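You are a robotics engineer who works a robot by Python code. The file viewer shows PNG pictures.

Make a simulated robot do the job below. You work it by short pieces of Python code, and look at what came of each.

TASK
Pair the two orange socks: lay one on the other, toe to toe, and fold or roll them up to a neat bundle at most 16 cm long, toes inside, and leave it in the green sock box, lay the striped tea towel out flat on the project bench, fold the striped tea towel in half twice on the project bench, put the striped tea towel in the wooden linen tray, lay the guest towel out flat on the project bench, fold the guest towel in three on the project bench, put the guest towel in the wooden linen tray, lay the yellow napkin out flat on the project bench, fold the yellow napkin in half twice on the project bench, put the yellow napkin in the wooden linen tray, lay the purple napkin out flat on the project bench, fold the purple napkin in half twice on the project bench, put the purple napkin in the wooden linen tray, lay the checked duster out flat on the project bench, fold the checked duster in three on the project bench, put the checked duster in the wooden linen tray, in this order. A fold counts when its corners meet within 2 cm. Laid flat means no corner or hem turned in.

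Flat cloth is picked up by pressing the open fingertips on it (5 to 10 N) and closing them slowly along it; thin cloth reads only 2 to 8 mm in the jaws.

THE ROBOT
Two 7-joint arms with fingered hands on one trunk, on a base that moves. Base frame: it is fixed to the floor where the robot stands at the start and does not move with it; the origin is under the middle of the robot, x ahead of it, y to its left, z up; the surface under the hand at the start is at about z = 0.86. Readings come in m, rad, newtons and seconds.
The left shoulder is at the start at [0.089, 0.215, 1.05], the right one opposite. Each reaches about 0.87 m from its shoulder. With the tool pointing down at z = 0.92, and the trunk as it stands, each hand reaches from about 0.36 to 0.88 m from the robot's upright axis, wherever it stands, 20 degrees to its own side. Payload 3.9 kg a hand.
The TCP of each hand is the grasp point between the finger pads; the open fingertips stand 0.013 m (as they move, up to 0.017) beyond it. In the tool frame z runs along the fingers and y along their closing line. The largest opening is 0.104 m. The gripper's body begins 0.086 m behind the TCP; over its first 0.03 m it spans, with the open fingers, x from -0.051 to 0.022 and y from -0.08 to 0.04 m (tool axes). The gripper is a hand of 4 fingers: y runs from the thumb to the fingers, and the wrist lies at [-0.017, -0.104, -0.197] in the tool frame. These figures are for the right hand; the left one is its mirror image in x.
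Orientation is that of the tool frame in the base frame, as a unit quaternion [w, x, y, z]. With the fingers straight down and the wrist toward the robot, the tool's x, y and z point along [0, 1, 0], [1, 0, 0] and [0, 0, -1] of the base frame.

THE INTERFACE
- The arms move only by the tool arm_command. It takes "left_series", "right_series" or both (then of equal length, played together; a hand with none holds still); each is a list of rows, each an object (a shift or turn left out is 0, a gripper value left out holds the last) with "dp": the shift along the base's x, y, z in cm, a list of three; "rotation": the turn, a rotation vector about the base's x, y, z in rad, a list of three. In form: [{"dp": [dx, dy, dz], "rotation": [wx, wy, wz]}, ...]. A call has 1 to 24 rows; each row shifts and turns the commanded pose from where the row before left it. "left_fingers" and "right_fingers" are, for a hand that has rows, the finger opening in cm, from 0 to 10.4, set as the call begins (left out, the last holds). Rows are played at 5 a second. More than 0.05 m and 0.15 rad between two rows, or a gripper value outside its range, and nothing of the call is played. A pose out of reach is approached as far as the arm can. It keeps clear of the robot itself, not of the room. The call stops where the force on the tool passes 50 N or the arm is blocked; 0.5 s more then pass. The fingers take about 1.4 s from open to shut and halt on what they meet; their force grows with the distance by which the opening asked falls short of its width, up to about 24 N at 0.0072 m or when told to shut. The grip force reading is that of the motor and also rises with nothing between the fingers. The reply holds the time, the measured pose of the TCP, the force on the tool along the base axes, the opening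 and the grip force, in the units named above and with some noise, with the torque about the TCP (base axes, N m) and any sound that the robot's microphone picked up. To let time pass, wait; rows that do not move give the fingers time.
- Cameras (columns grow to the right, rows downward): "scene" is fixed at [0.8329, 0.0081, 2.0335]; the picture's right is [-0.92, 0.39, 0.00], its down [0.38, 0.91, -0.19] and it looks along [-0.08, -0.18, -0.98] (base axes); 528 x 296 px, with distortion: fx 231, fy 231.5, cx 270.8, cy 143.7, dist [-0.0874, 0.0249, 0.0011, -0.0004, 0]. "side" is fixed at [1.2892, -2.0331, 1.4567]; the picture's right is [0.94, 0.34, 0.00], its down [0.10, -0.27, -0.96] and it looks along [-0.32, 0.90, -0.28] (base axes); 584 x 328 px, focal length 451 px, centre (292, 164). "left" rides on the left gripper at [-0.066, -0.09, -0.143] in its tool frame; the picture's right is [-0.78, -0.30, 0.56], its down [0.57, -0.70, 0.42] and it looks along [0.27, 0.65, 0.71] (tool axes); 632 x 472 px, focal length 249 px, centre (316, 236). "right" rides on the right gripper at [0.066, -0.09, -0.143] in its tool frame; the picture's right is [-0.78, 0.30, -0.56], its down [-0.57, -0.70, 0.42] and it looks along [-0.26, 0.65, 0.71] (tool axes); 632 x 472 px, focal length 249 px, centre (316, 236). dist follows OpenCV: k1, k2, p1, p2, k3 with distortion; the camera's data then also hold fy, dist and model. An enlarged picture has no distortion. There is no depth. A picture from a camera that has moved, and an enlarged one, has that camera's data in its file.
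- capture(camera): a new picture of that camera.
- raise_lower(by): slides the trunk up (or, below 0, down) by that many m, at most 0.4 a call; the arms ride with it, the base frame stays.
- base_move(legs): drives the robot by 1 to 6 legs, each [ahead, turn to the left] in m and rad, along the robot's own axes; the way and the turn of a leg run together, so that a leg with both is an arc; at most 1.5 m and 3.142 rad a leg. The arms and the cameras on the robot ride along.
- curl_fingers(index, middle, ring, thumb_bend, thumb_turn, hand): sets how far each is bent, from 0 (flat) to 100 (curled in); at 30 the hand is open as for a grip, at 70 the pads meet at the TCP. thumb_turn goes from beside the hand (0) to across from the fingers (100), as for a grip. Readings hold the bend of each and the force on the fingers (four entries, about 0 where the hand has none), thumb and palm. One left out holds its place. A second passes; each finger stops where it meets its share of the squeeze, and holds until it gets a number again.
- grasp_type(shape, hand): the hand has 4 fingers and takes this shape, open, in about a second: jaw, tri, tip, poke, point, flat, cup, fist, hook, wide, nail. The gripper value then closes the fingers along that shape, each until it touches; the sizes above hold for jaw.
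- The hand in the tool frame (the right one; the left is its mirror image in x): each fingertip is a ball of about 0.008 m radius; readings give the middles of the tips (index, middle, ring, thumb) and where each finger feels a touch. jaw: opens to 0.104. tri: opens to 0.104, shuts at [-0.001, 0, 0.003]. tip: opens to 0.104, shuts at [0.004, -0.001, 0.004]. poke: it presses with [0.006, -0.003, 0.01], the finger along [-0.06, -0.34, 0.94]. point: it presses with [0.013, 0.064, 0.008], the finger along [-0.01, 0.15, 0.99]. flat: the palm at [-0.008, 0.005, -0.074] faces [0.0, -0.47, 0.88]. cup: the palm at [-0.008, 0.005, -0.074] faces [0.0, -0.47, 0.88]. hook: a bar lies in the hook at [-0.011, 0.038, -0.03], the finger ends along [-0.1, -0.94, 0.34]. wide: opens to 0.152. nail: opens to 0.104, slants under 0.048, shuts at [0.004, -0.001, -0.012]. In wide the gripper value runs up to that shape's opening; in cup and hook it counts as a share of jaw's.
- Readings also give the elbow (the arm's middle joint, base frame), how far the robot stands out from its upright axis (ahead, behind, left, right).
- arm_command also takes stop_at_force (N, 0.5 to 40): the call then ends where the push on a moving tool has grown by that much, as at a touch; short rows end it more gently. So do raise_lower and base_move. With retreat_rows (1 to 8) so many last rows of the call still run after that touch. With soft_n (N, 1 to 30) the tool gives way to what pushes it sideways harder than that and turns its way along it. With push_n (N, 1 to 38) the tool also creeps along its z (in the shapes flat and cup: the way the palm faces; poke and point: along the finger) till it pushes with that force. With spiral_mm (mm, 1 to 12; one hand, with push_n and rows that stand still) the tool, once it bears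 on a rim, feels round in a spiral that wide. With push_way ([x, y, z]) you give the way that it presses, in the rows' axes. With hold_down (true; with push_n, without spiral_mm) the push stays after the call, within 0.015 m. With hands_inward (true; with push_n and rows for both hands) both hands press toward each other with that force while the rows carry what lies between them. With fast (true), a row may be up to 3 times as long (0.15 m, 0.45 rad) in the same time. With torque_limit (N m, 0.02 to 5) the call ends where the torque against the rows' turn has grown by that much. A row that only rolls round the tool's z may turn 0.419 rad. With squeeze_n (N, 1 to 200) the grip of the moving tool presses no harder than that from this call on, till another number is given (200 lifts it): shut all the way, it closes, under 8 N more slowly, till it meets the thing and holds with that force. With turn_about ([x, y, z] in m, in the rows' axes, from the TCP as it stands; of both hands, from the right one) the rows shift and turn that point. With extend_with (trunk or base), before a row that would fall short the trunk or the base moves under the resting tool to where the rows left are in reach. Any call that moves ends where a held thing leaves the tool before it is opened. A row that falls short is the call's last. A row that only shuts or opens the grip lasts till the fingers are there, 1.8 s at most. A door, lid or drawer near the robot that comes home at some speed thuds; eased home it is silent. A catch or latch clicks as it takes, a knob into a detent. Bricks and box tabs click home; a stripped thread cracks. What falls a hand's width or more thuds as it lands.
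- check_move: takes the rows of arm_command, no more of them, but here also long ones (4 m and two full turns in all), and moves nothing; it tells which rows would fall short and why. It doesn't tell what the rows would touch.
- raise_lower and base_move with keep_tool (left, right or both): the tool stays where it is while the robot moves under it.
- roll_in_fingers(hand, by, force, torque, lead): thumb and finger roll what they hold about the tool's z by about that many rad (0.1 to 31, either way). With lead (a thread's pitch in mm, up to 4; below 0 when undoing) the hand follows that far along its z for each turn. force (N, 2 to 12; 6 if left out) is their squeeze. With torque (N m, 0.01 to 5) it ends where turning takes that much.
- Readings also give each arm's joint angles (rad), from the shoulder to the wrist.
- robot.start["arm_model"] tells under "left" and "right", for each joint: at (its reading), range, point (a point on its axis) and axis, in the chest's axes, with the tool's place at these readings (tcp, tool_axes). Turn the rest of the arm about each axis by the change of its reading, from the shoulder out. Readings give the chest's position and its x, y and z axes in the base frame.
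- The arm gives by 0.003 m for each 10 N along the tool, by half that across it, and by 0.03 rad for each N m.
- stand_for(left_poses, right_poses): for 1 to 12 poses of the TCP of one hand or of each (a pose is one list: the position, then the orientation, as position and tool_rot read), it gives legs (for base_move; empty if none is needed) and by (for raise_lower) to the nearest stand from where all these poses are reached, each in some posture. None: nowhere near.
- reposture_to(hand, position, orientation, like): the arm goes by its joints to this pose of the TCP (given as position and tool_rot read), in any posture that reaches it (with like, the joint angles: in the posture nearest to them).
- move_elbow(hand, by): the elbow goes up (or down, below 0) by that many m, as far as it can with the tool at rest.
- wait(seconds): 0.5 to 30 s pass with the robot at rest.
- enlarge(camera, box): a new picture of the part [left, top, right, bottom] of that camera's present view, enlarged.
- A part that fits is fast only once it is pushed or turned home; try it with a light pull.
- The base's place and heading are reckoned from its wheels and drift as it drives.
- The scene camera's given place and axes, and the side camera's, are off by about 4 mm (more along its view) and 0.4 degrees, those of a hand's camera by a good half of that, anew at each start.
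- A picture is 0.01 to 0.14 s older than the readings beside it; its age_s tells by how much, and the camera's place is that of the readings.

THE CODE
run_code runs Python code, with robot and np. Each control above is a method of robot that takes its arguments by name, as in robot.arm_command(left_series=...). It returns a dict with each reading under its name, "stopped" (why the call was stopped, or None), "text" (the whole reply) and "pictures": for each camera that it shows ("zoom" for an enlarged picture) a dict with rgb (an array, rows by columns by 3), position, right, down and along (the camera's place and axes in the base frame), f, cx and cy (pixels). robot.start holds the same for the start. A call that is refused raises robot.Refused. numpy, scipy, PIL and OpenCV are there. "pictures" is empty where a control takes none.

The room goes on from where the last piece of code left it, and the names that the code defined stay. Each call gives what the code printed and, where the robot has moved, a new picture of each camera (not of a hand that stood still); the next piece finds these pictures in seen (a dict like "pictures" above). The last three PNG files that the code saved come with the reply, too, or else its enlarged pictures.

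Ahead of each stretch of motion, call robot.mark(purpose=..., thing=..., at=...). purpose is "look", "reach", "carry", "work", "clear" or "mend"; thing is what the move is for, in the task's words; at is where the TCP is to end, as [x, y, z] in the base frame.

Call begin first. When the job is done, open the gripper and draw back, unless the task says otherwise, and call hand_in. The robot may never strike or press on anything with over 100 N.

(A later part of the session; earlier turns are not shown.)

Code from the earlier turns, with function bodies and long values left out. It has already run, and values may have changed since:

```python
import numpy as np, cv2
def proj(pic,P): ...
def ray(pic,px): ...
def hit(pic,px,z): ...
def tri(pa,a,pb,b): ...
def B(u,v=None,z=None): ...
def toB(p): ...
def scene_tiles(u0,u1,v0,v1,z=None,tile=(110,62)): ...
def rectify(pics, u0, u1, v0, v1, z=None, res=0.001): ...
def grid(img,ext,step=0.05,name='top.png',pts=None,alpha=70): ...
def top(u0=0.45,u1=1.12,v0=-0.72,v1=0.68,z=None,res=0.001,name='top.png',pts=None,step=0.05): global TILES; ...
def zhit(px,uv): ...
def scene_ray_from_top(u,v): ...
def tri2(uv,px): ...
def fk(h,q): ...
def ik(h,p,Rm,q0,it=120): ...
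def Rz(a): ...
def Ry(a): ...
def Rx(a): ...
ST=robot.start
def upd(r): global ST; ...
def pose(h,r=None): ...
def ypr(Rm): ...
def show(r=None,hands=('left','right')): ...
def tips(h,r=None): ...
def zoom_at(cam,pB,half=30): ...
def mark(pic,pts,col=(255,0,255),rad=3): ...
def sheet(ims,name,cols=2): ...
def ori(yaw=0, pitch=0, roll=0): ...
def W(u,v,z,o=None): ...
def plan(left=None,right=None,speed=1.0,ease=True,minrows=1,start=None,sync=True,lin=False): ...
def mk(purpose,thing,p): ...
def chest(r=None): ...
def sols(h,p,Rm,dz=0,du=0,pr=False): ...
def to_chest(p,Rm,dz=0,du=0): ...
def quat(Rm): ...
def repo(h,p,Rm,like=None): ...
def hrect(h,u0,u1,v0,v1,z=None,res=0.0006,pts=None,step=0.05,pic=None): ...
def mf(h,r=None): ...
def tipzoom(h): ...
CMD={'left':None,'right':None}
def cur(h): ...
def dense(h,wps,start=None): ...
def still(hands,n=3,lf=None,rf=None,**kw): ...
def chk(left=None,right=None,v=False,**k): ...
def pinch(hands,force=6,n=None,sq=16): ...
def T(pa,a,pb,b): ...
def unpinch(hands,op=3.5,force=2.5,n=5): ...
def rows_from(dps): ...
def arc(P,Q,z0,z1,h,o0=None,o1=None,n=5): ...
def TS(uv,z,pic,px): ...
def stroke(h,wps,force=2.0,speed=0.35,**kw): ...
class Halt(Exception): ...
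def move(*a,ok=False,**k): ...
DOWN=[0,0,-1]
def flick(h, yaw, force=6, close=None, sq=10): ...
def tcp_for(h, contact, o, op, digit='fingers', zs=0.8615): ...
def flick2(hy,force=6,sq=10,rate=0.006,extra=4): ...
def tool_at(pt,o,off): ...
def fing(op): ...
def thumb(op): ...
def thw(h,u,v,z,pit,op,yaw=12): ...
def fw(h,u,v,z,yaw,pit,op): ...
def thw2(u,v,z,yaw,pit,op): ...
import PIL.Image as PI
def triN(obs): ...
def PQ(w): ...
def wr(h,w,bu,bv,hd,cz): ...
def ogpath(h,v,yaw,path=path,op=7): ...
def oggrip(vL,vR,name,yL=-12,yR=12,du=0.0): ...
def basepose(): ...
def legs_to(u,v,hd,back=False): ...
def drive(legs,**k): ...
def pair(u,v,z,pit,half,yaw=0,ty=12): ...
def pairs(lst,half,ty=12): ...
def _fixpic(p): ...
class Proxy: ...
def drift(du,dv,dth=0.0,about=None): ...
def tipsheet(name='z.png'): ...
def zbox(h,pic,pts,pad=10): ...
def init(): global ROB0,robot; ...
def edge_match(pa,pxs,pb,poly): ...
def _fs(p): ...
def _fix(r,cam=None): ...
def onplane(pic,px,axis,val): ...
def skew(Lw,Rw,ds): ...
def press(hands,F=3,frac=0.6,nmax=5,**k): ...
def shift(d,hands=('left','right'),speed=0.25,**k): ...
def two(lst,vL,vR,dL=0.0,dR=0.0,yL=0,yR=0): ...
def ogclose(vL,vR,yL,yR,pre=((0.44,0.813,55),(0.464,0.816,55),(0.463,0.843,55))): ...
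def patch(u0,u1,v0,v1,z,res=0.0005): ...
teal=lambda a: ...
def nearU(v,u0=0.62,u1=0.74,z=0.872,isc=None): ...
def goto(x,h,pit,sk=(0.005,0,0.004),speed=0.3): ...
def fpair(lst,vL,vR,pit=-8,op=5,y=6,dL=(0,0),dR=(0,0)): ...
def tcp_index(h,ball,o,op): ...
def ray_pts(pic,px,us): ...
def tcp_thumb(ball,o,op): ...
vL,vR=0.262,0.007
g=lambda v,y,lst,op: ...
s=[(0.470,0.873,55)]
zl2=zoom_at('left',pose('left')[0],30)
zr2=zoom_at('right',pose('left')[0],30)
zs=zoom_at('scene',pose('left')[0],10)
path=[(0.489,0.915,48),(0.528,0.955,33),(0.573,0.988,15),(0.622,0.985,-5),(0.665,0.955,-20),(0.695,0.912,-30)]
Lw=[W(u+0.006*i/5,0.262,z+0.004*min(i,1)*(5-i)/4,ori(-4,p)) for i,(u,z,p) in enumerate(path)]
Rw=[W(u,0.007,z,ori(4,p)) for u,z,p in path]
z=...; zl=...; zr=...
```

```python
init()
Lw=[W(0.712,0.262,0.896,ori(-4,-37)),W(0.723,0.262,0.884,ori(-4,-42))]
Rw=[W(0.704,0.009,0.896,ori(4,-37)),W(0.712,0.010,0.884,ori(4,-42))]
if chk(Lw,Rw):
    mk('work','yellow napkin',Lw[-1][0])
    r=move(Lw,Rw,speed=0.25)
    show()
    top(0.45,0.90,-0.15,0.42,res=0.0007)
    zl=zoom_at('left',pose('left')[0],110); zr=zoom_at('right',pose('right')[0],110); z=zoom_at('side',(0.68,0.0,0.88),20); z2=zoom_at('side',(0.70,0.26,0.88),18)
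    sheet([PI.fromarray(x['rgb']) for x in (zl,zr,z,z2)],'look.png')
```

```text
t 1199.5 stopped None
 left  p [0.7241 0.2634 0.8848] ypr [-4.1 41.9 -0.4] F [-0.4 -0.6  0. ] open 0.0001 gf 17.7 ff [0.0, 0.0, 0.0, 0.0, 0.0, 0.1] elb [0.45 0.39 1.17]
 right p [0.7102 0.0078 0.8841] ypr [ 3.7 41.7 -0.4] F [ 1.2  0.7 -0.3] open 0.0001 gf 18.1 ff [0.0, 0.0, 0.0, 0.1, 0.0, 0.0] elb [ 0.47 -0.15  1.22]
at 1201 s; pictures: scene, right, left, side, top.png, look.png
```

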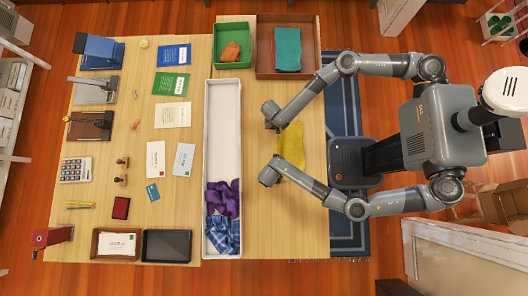

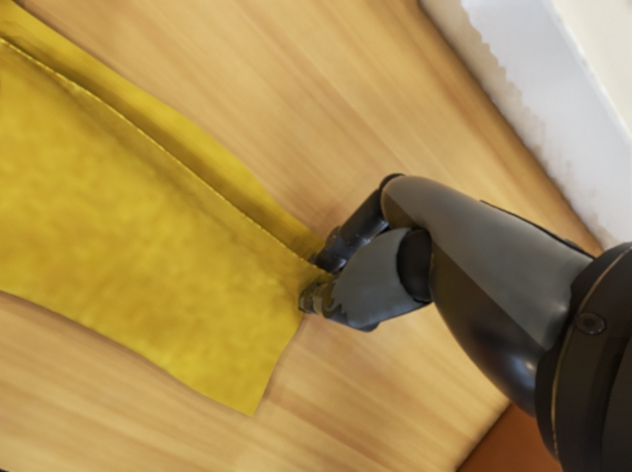

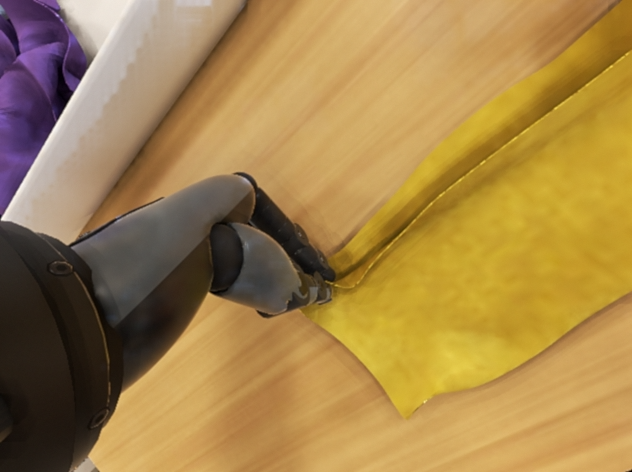

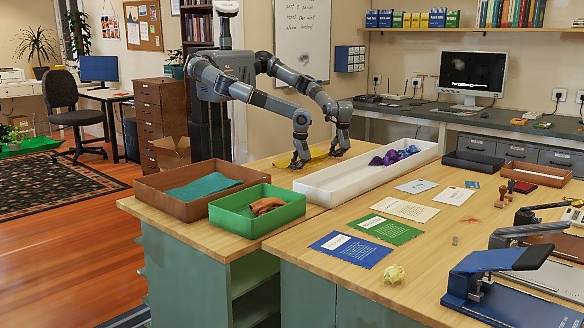

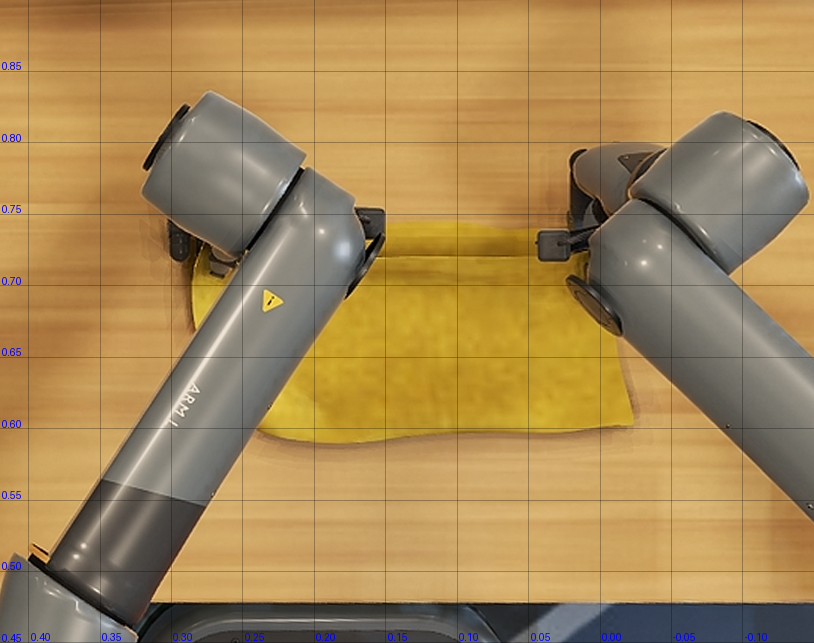

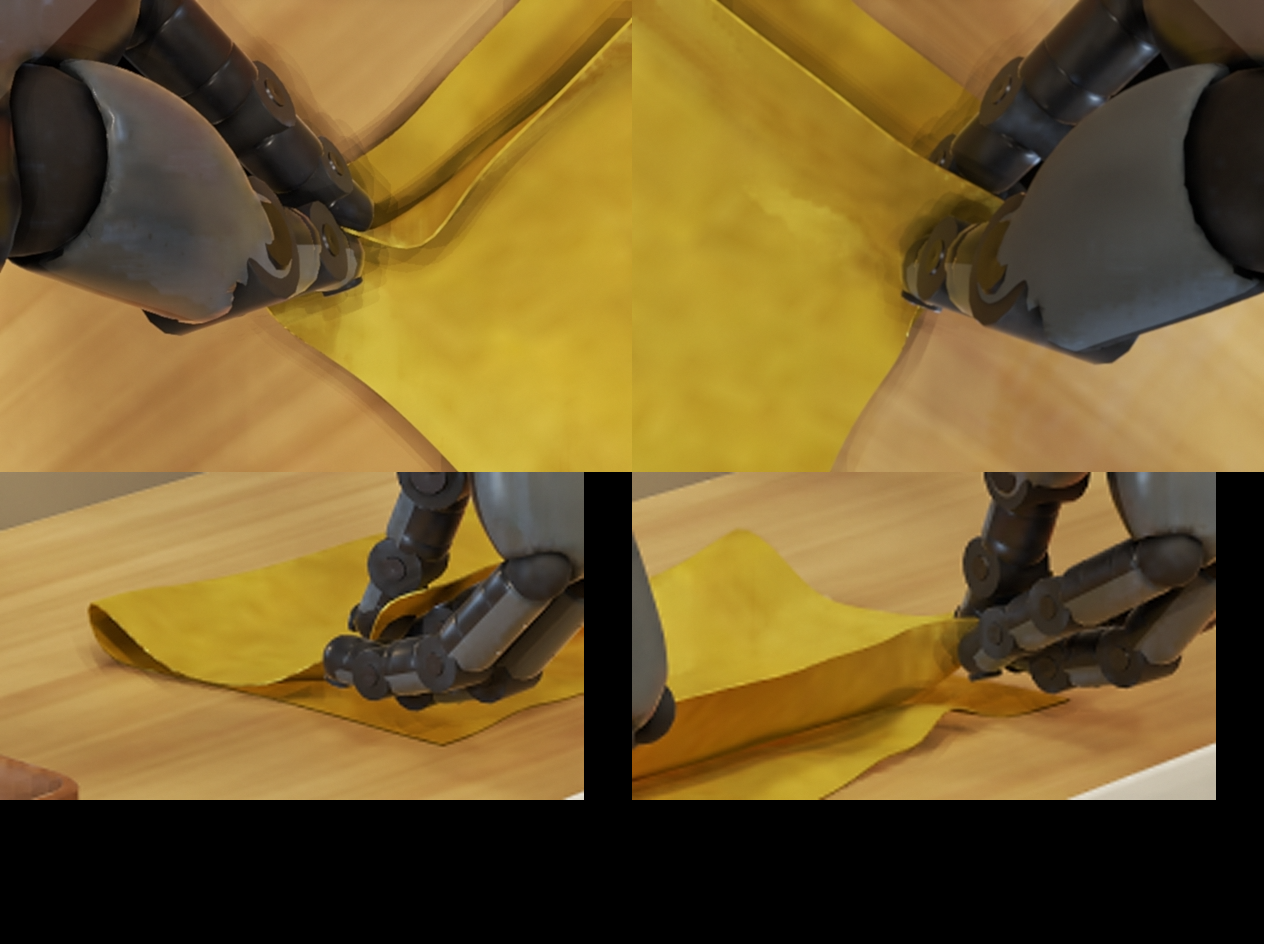

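```python
init()
mk('clear','yellow napkin',(0.765,0.265,0.89))
Lw=[W(0.726,0.263,0.887,ori(-4,-41))]; Rw=[W(0.715,0.008,0.887,ori(4,-41))]
L2=[W(0.762,0.267,0.889,ori(-4,-32)),W(0.775,0.29,0.93,ori(-4,-15)),W(0.74,0.36,1.0,ori(-6,10))]
R2=[W(0.76,0.005,0.889,ori(4,-32)),W(0.775,-0.015,0.93,ori(8,-15)),W(0.73,-0.04,0.99,ori(35,0))]
if chk(Lw+L2,Rw+R2):
    r=move(Lw,Rw,speed=0.2,minrows=3,lf=2.4,rf=2.4)
    r=move(L2,R2,speed=0.45)
    show()
    top(0.50,0.85,-0.12,0.38,res=0.0005)
    z=zoom_at('side',(0.67,0.0,0.87),22); z2=zoom_at('side',(0.67,0.25,0.87),22)
    sheet([hrect('left',0.52,0.82,-0.05,0.35,res=0.0007),hrect('right',0.52,0.82,-0.05,0.35,res=0.0007)]+[PI.fromarray(x['rgb']) for x in (z,z2)],'look.png')
```

```text
t 1206.0 stopped None
 left  p [0.7416 0.3603 1.0018] ypr [ -6.  -10.   -0.2] F [-0.5  0.9 -0.4] open 0.0248 gf 0.1 ff [0.0, 0.0, 0.0, 0.0, 0.0, 0.0] elb [0.31 0.59 1.19]
 right p [ 0.7315 -0.0393  0.99  ] ypr [35.1  0.2  0.1] F [-0.9  0.5  0.2] open 0.0244 gf 0.0 ff [0.0, 0.0, 0.0, 0.0, 0.0, 0.0] elb [ 0.39 -0.31  1.29]
at 1206 s; pictures: scene, right, left, side, top.png, look.png
```

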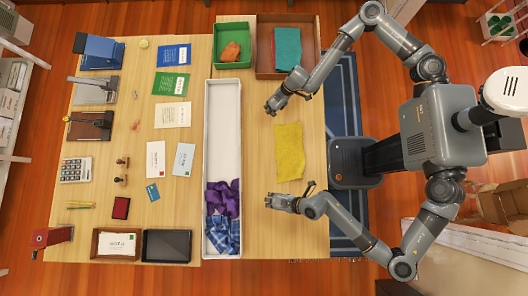

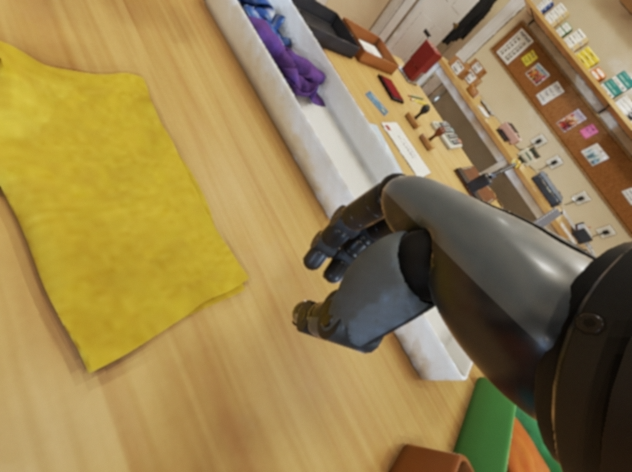

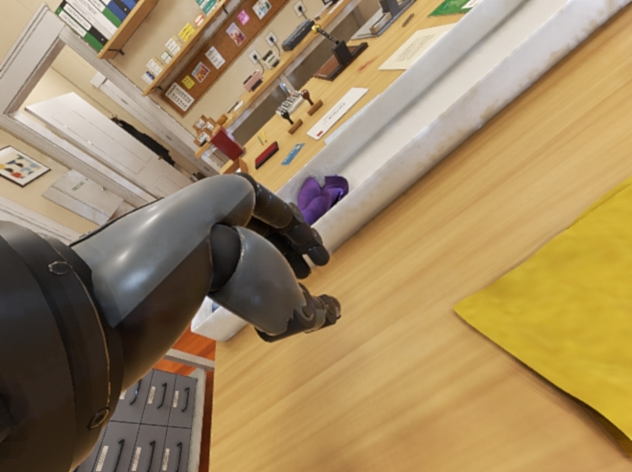

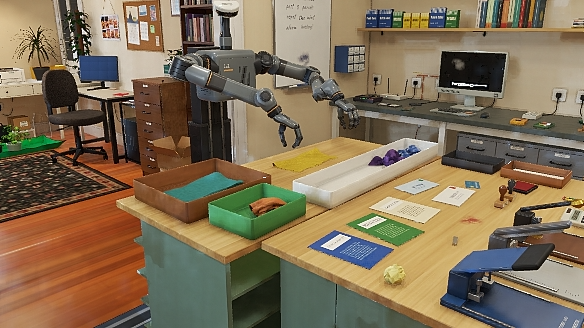

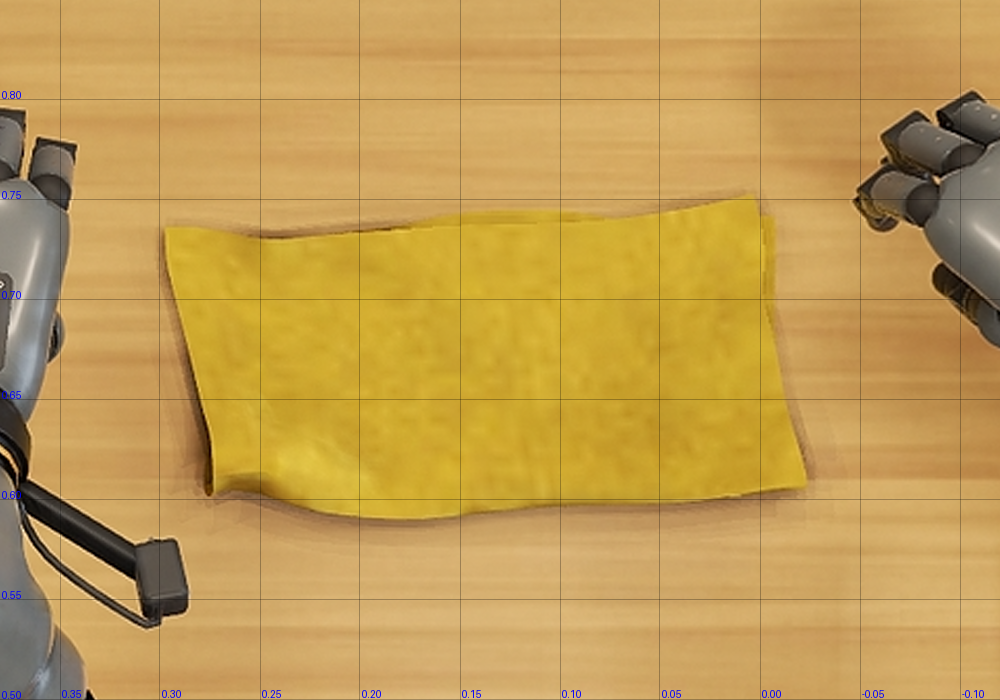

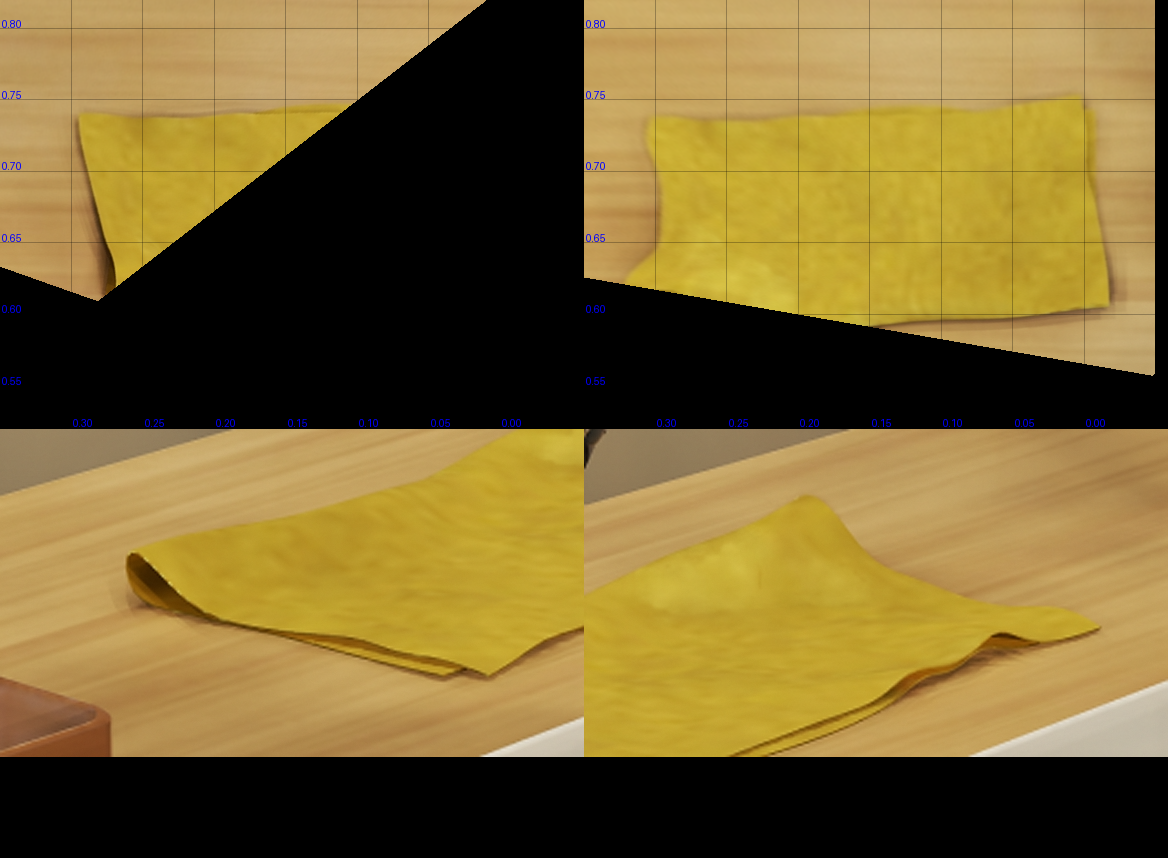

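```python
init()
Rw=[W(0.695,0.06,0.95,ori(65,0)),W(0.669,0.1365,0.905,ori(91,0.3))]
if chk(None,Rw+[W(0.669,0.1365,0.876,ori(91,0.3)),W(0.669,0.1365,1.04,ori(91,0.3)),W(0.72,0.08,1.04,ori(0,10))]):
    mk('reach','yellow napkin',(0.669,0.1365,0.88))
    r=move(None,Rw,speed=0.6,rf=7.5)
    show(hands=['right']); print(tips('right')); print(np.round(ST['right_joint angles'],2))
    sheet([hrect('left',0.52,0.82,-0.05,0.35,res=0.0006),hrect('right',0.52,0.82,-0.05,0.35,res=0.0006)],'look.png')
    tipsheet('tips.png')
```

```text
t 1209.0 stopped None
 right p [0.6703 0.1382 0.9054] ypr [90.7 -0.2  0.3] F [ 0.3 -0.5 -0.9] open 0.0763 gf 0.0 ff [0.1, 0.0, 0.0, 0.1, 0.1, 0.0] elb [ 0.45 -0.2   1.22]
[[0.65906664 0.18381909 0.90249422]
 [0.68097277 0.18350056 0.90248965]
 [0.70217726 0.18436393 0.90539211]
 [0.67054594 0.09196089 0.90175509]]
[ 1.23  0.67 -1.42  1.45  1.88 -0.78 -0.8 ]
at 1209 s; pictures: scene, right, side, look.png, tips.png
```

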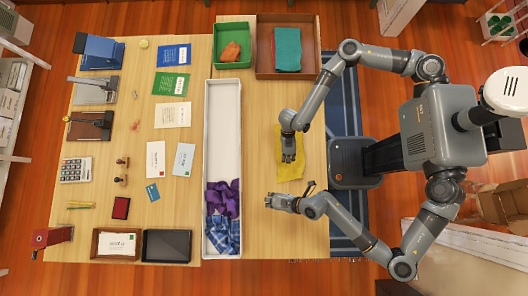

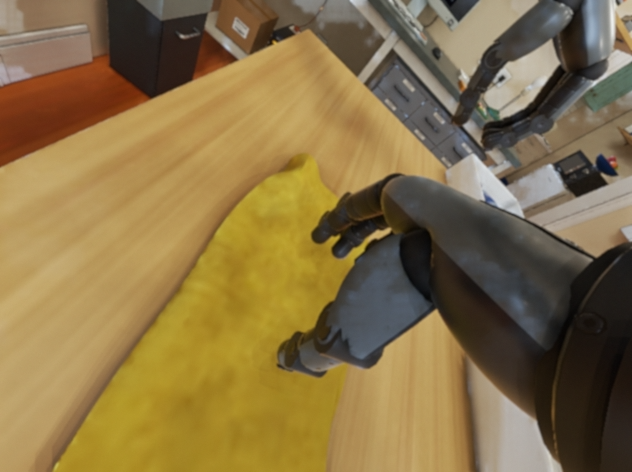

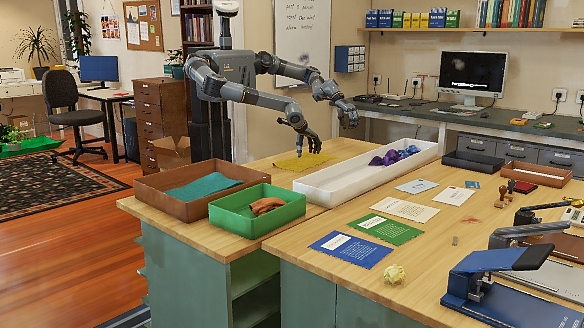

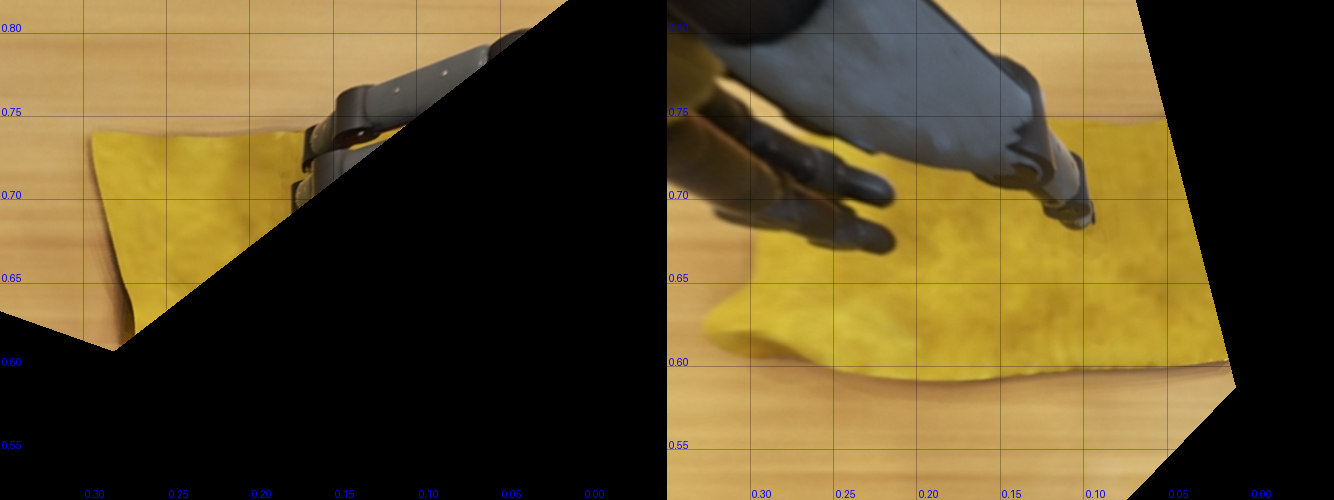

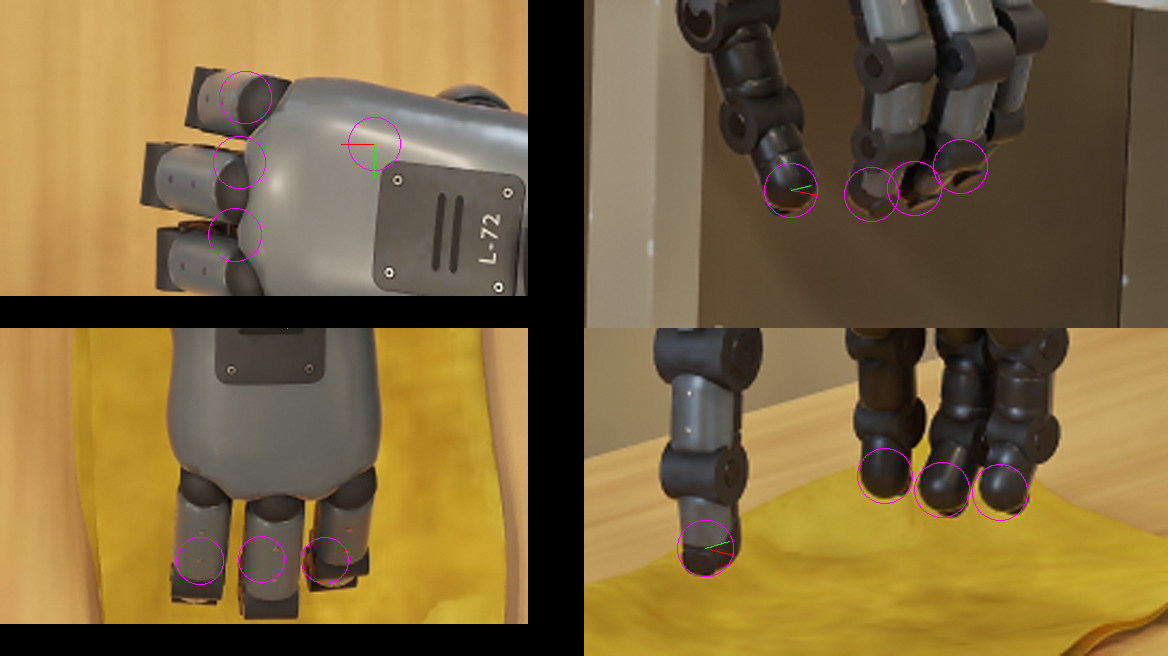

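```python
init()
r=move(None,[W(0.668,0.1365,0.878,ori(91,0.3))],speed=0.3)
mk('work','yellow napkin',(0.668,0.1365,0.875))
press(['right'],6)
print(tips('right'),ST['right_finger forces'])
still(['right'],15,push_n=7,squeeze_n=7,rf=0)
show(hands=['right']); print(tips('right'))
top(0.50,0.85,-0.12,0.38,res=0.0005)
zr=zoom_at('right',pose('right')[0],110); z=zoom_at('side',pose('right')[0],30)
sheet([PI.fromarray(x['rgb']) for x in (zr,z)],'look.png')
```

```text
press [([0.6706, 0.1367, 0.873], 5.2)]
[[0.65918594 0.18217636 0.87015976]
 [0.68109108 0.18198523 0.8704883 ]
 [0.70224339 0.18295655 0.87371889]
 [0.6712164  0.09039163 0.86911976]] [0.0, 0.0, 0.1, 0.0, 0.1, 0.1]
t 1215.2 stopped None
 right p [0.6694 0.1375 0.8749] ypr [91.1 -0.5 -0.6] F [0.9 2.1 6.7] open 0.0 gf 5.6 ff [0.0, 0.0, 0.0, 0.1, 0.0, 0.1] elb [ 0.45 -0.19  1.19]
[[0.66226591 0.14236182 0.8700655 ]
 [0.67981883 0.13948728 0.87052593]
 [0.69810081 0.13880386 0.87381256]
 [0.67044359 0.12180453 0.87087985]]
at 1216 s; pictures: scene, right, side, top.png, look.png
```

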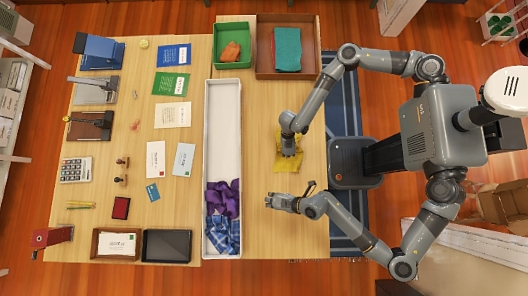

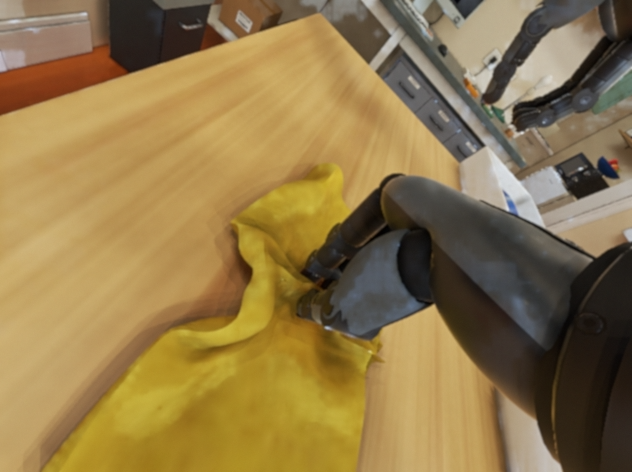

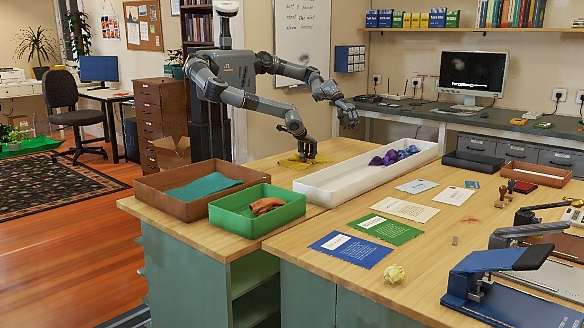

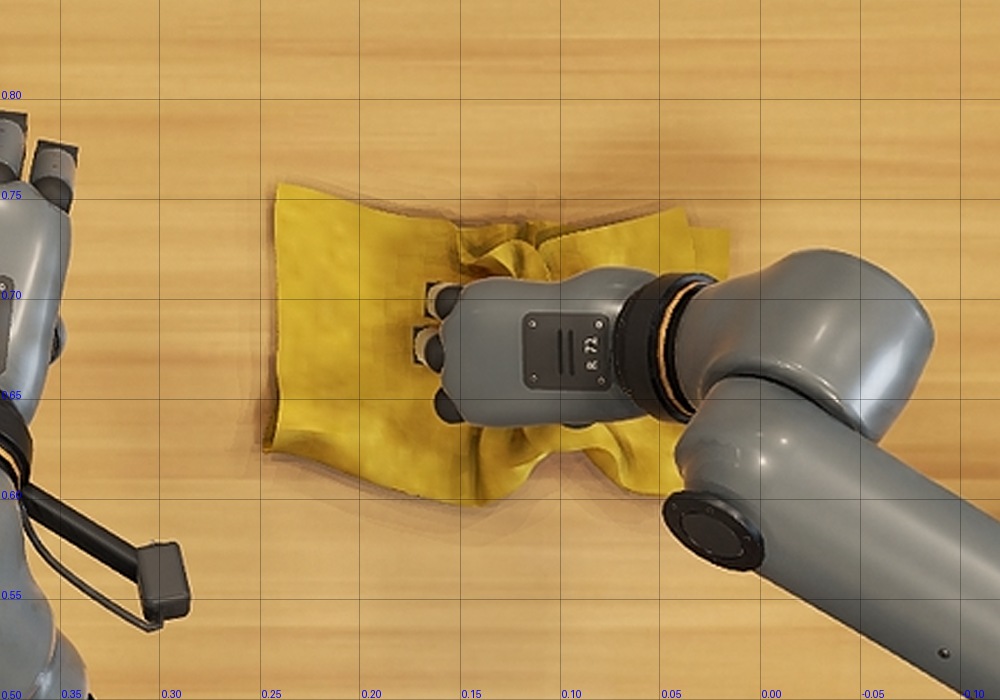

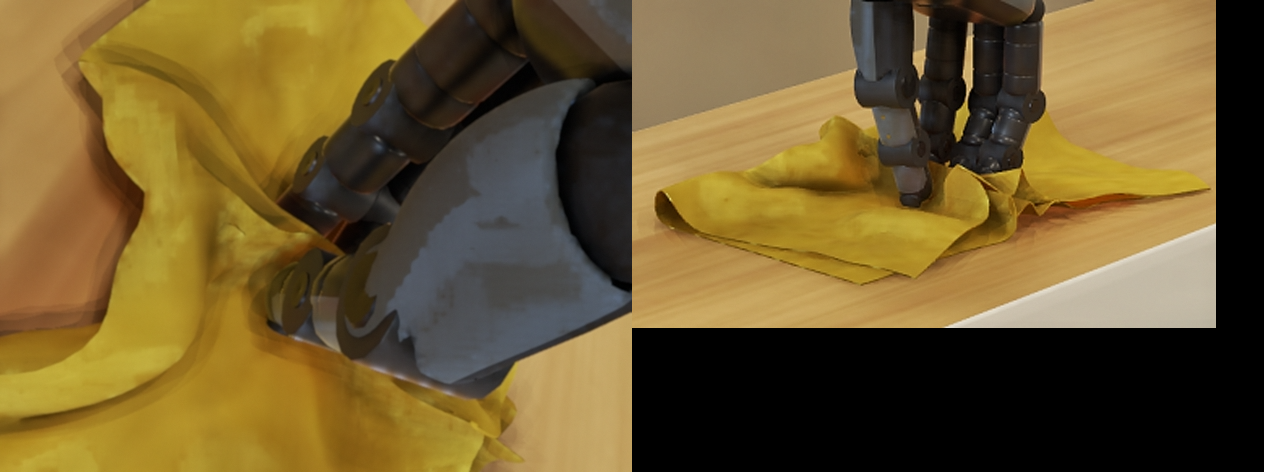

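```python
init()
mk('mend','yellow napkin',pose('right')[0])
still(['right'],9,push_n=5,squeeze_n=18,rf=9.0)
show(hands=['right']); print(tips('right'))
top(0.50,0.85,-0.12,0.38,res=0.0005)
zr=zoom_at('right',pose('right')[0],150); z=zoom_at('side',pose('right')[0],34)
sheet([PI.fromarray(x['rgb']) for x in (zr,z)],'look.png')
```

```text
t 1218.5 stopped None
 right p [0.6704 0.1358 0.8732] ypr [91.1 -0.6 -0.5] F [-0.3  0.8  3.8] open 0.0816 gf 0.5 ff [0.1, 0.1, 0.1, 0.1, 0.0, 0.0] elb [ 0.45 -0.19  1.2 ]
[[0.65842748 0.17963963 0.86953567]
 [0.68062248 0.18566145 0.86917576]
 [0.70281895 0.17883491 0.87348913]
 [0.67126015 0.0871601  0.86952515]]
at 1218 s; pictures: scene, right, side, top.png, look.png
```

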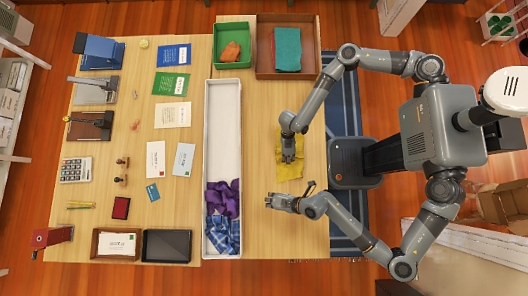

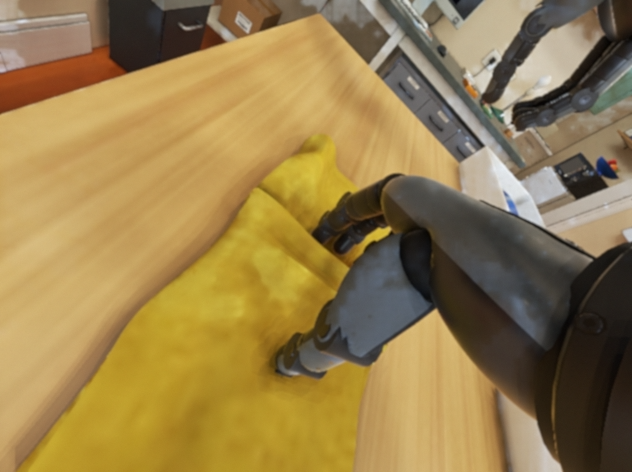

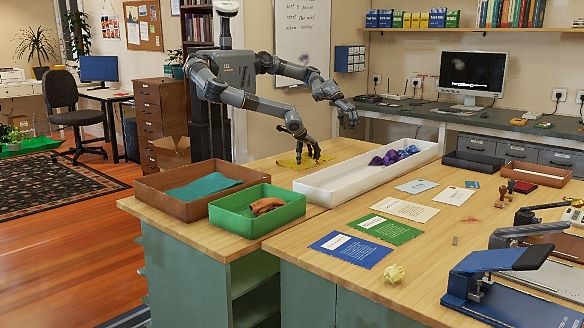

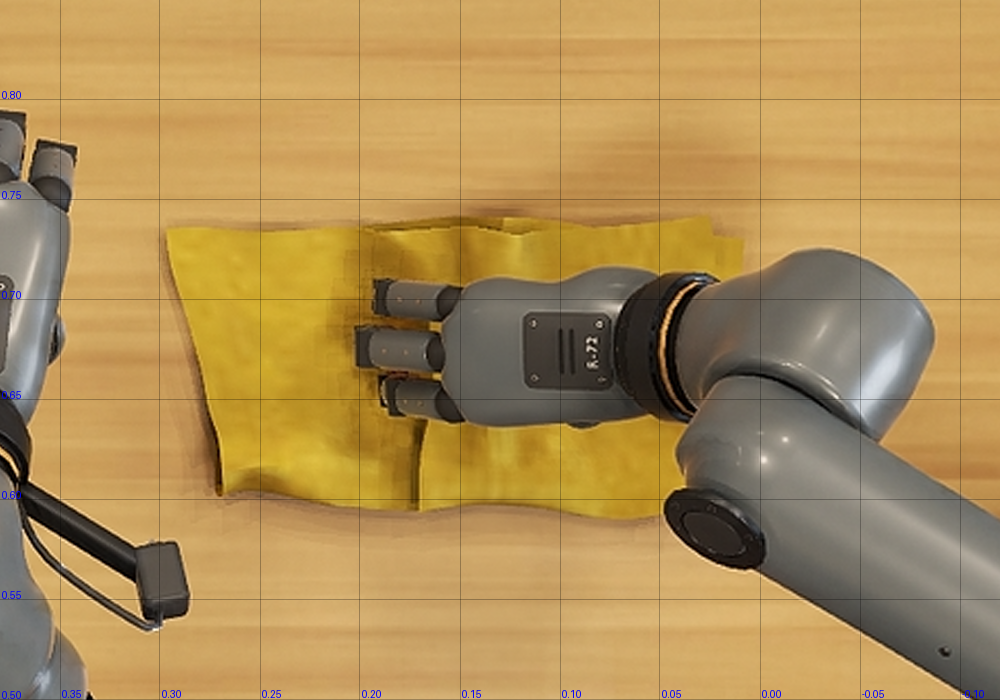

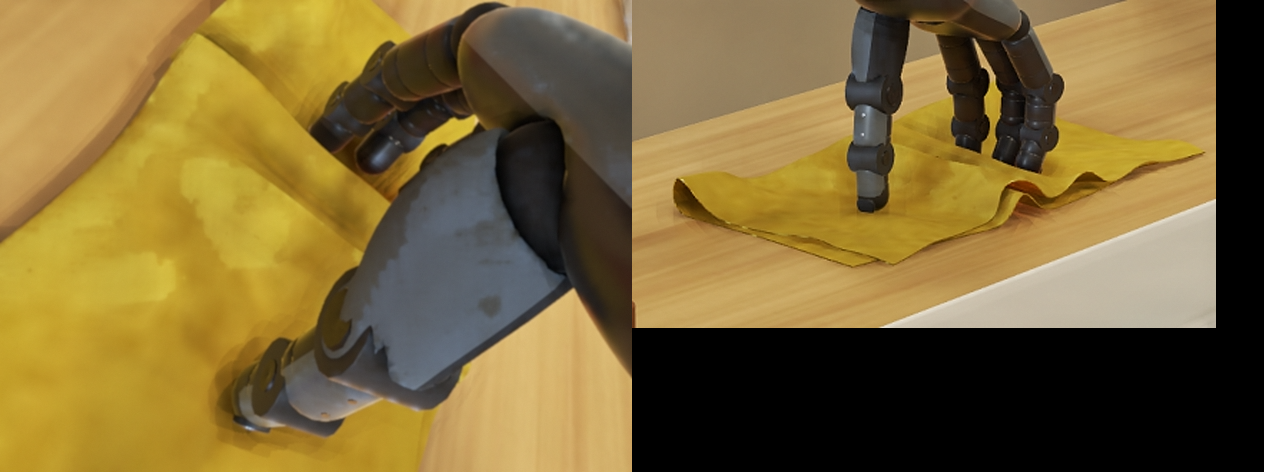

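```python
init()
CMD['left']=CMD['right']=None
mk('mend','yellow napkin',(0.668,0.025,0.878))
Rw=[W(0.670,0.133,0.897,ori(91,-1)),fw('right',0.668,0.085,0.905,90,-8,6),fw('right',0.668,0.066,0.875,90,-8,6)]
Lw=[W(0.71,0.32,0.96,ori(-3,5)),W(0.672,0.255,0.91,ori(0,0.5)),W(0.670,0.248,0.879,ori(0,0.5))]
if chk(Lw,Rw):
    r=move(Lw,Rw,speed=0.5,lf=7.5,rf=6)
    press(['right'],3)
    still(['left'],4,push_n=7,push_way=DOWN,hold_down=True)
    print(tips('left'),tips('right'),mf('left'))
    shift((0,-0.03,0),hands=['right'],speed=0.15,push_n=3.5,push_way=DOWN)
    show(); print(tips('right'))
    top(0.50,0.85,-0.12,0.38,res=0.0005)
    z=zoom_at('side',(0.69,0.0,0.87),22); z2=zoom_at('side',(0.69,0.2,0.87),26)
    sheet([PI.fromarray(x['rgb']) for x in (z,z2)],'look.png')
```

```text
STOPPED: stopped in row 3 (right hand): the held thing left the tool; the commanded pose is now the measured one
t 1219.4 stopped stopped in row 3 (right hand): the held thing left the tool; the commanded pose is now the measured one
 left  p [0.732  0.3492 0.9934] ypr [-4.9 -9.  -0.5] F [-0.1 -0.2  0.7] open 0.0755 gf 0.0 ff [0.0, 0.0, 0.1, 0.1, 0.0, 0.1] elb [0.32 0.58 1.18]
 right p [0.6681 0.1362 0.8831] ypr [91.1 -0.1 -0.5] F [ 0.5 -0.3  0.2] open 0.0444 gf 18.4 ff [0.0, 0.0, 0.0, 0.0, 0.1, 0.0] elb [ 0.45 -0.2   1.2 ]
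Traceback (most recent call last):
  File "code318", line 7, in <module>
    r=move(Lw,Rw,speed=0.5,lf=7.5,rf=6)
  File "code113", line 6, in move
    show(); raise Halt(r['stopped'])
            ^^^^^^^^^^^^^^^^^^^^^^^^
Halt: stopped in row 3 (right hand): the held thing left the tool; the commanded pose is now the measured one
at 1220 s; pictures: scene, right, left, side
```

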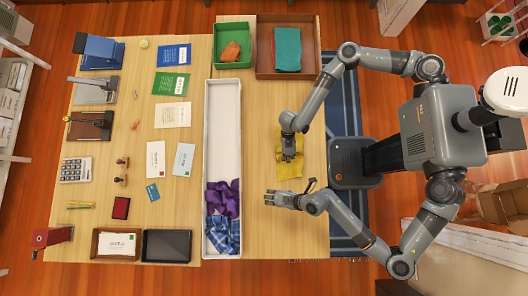

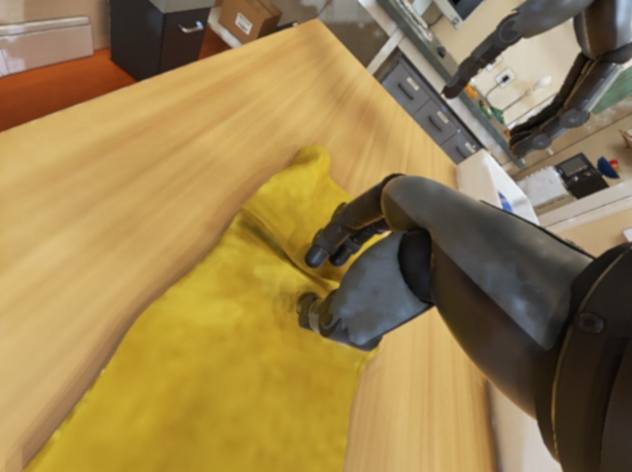

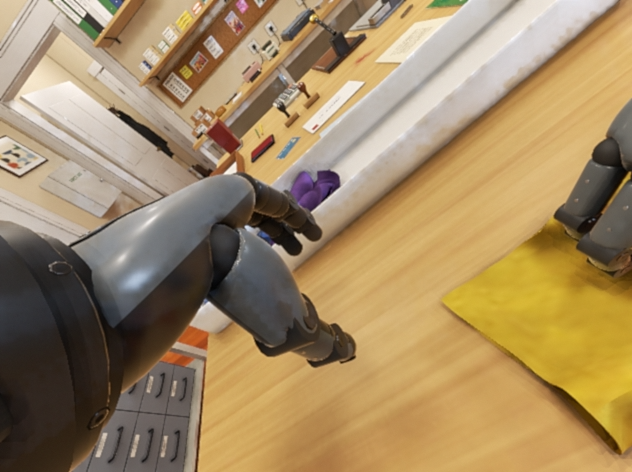

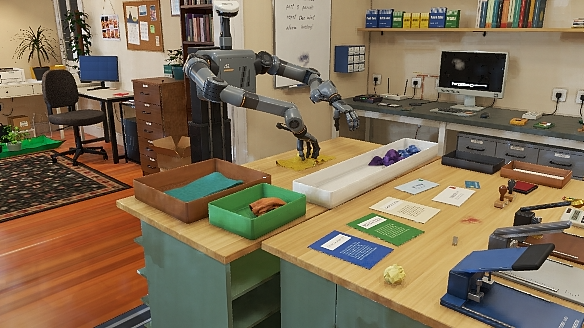

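```python
init()
CMD['left']=CMD['right']=None
Rw=[W(0.669,0.128,0.90,ori(91,-2)),fw('right',0.668,0.085,0.905,90,-8,6),fw('right',0.668,0.07,0.885,90,-8,6)]
Lw=[W(0.71,0.32,0.96,ori(-3,5)),W(0.672,0.255,0.915,ori(0,0.5)),W(0.670,0.248,0.895,ori(0,0.5))]
if chk(Lw,Rw):
    r=move(Lw,Rw,speed=0.5,lf=7.5,rf=6)
    show(); print(tips('right'))
    top(0.50,0.85,-0.12,0.38,res=0.0005)
    z=zoom_at('side',(0.69,0.0,0.87),22); z2=zoom_at('side',(0.69,0.2,0.87),26)
    sheet([PI.fromarray(x['rgb']) for x in (z,z2)],'look.png')
```

```text
t 1222.4 stopped None
 left  p [0.6705 0.2482 0.8954] ypr [-0.1 -0.6  0.3] F [ 0.2 -0.2  0.7] open 0.0755 gf 0.1 ff [0.0, 0.0, 0.1, 0.0, 0.1, 0.0] elb [0.34 0.53 1.12]
 right p [0.6679 0.0321 0.8943] ypr [90.   7.6  0.2] F [ 0.3 -1.1  0.7] open 0.0616 gf 0.1 ff [0.0, 0.0, 0.0, 0.0, 0.0, 0.0] elb [ 0.43 -0.25  1.23]
[[ 0.65753398  0.06887116  0.88566777]
 [ 0.67923155  0.06877547  0.88499215]
 [ 0.70144217  0.06815409  0.88791659]
 [ 0.66761966 -0.00645282  0.89655068]]
at 1222 s; pictures: scene, right, left, side, top.png, look.png
```

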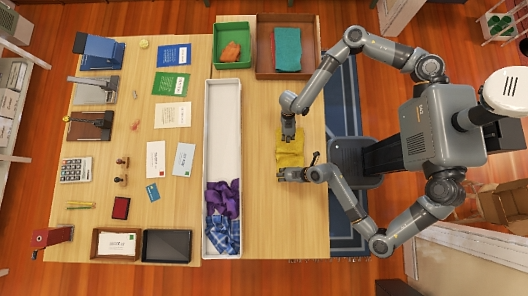

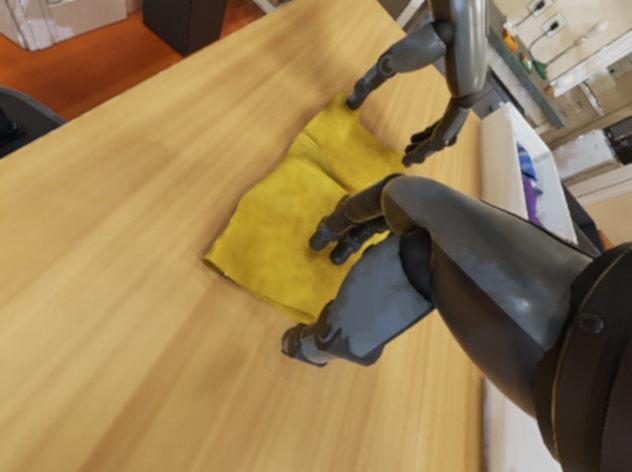

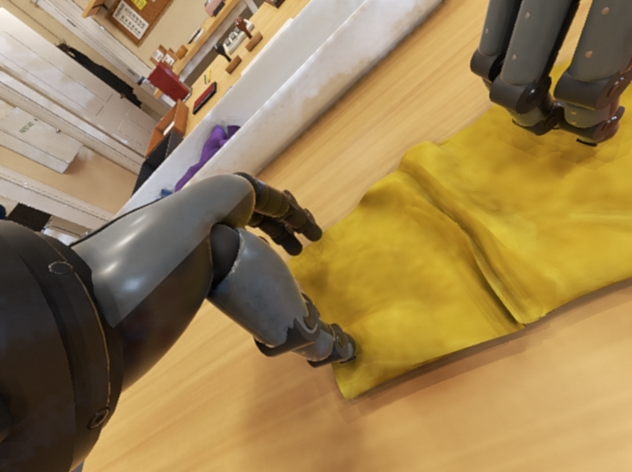

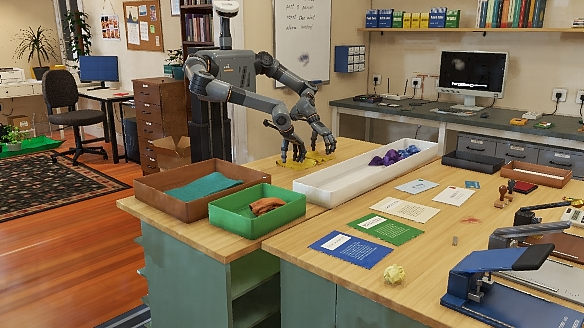

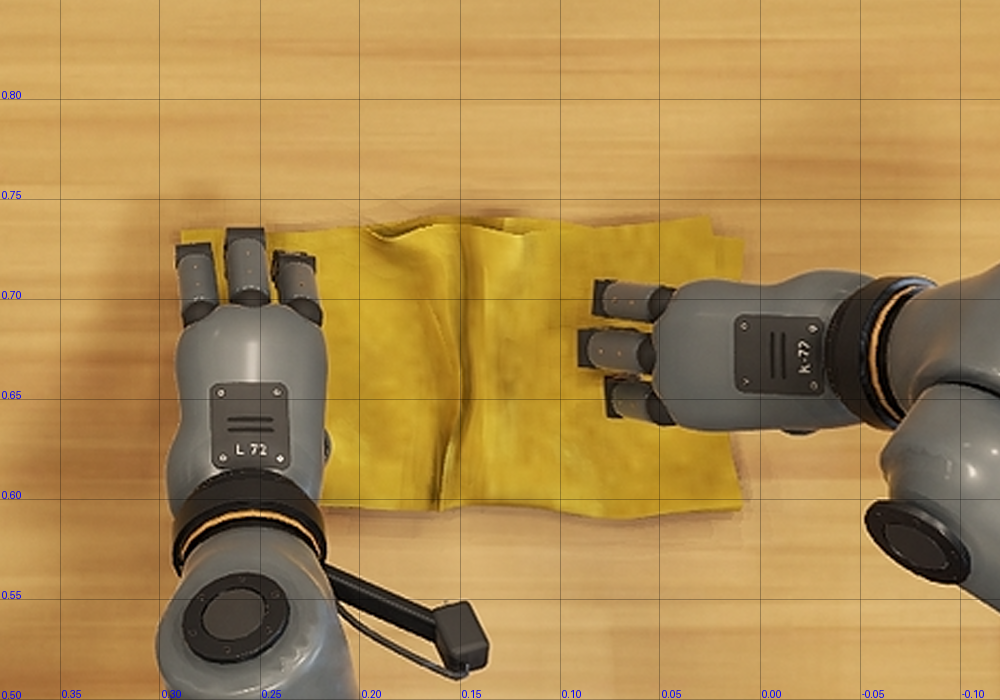

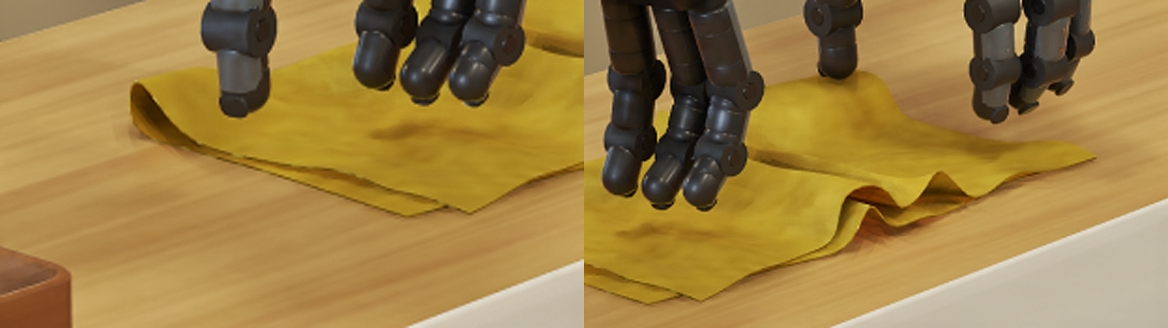

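```python
init()
mk('mend','yellow napkin',(0.672,-0.005,0.878))
r=move([W(0.670,0.248,0.878,ori(0,0.5))],[fw('right',0.673,0.064,0.874,90,-8,6)],speed=0.3)
press(['left','right'],3.5)
still(['left'],3,push_n=7,push_way=DOWN,hold_down=True)
print(tips('left'),tips('right'),mf('left'))
shift((0,-0.036,0),hands=['right'],speed=0.15,push_n=3.5,push_way=DOWN)
show(); print(tips('right'))
top(0.50,0.85,-0.12,0.38,res=0.0005)
z=zoom_at('side',(0.69,0.0,0.87),22); z2=zoom_at('side',(0.69,0.2,0.87),26)
sheet([PI.fromarray(x['rgb']) for x in (z,z2)],'look.png')
```

```text
press [([0.6698, 0.2477, 0.8732], 2.5), ([0.6747, 0.0266, 0.8775], 2.4)]
[[0.71557655 0.23747066 0.87040428]
 [0.71431492 0.25887351 0.87014623]
 [0.71450097 0.28146306 0.87381194]
 [0.62217234 0.24841687 0.87133946]] [[ 0.66486301  0.06300531  0.86886915]
 [ 0.6856622   0.06344006  0.86880208]
 [ 0.70786557  0.06286108  0.87178961]
 [ 0.67420843 -0.01187222  0.87996461]] [0.5 0.6 5.7]
t 1228.2 stopped None
 left  p [0.6696 0.2466 0.8742] ypr [-0.3 -0.5  0.2] F [-1.5  1.6  8.5] open 0.0765 gf 7.1 ff [0.0, 0.1, 0.0, 0.1, 0.0, 0.1] elb [0.34 0.52 1.11]
 right p [ 0.6733 -0.0087  0.8781] ypr [90.2  7.4 -0.1] F [0.1 1.2 3.3] open 0.061 gf 0.1 ff [0.0, 0.0, 0.1, 0.0, 0.0, 0.0] elb [ 0.42 -0.26  1.22]
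[[ 0.66369965  0.02760914  0.86906505]
 [ 0.68449798  0.02808722  0.86903619]
 [ 0.70669701  0.02755336  0.87206414]
 [ 0.67318069 -0.0472529   0.88014998]]
at 1228 s; pictures: scene, right, left, side, top.png, look.png
```

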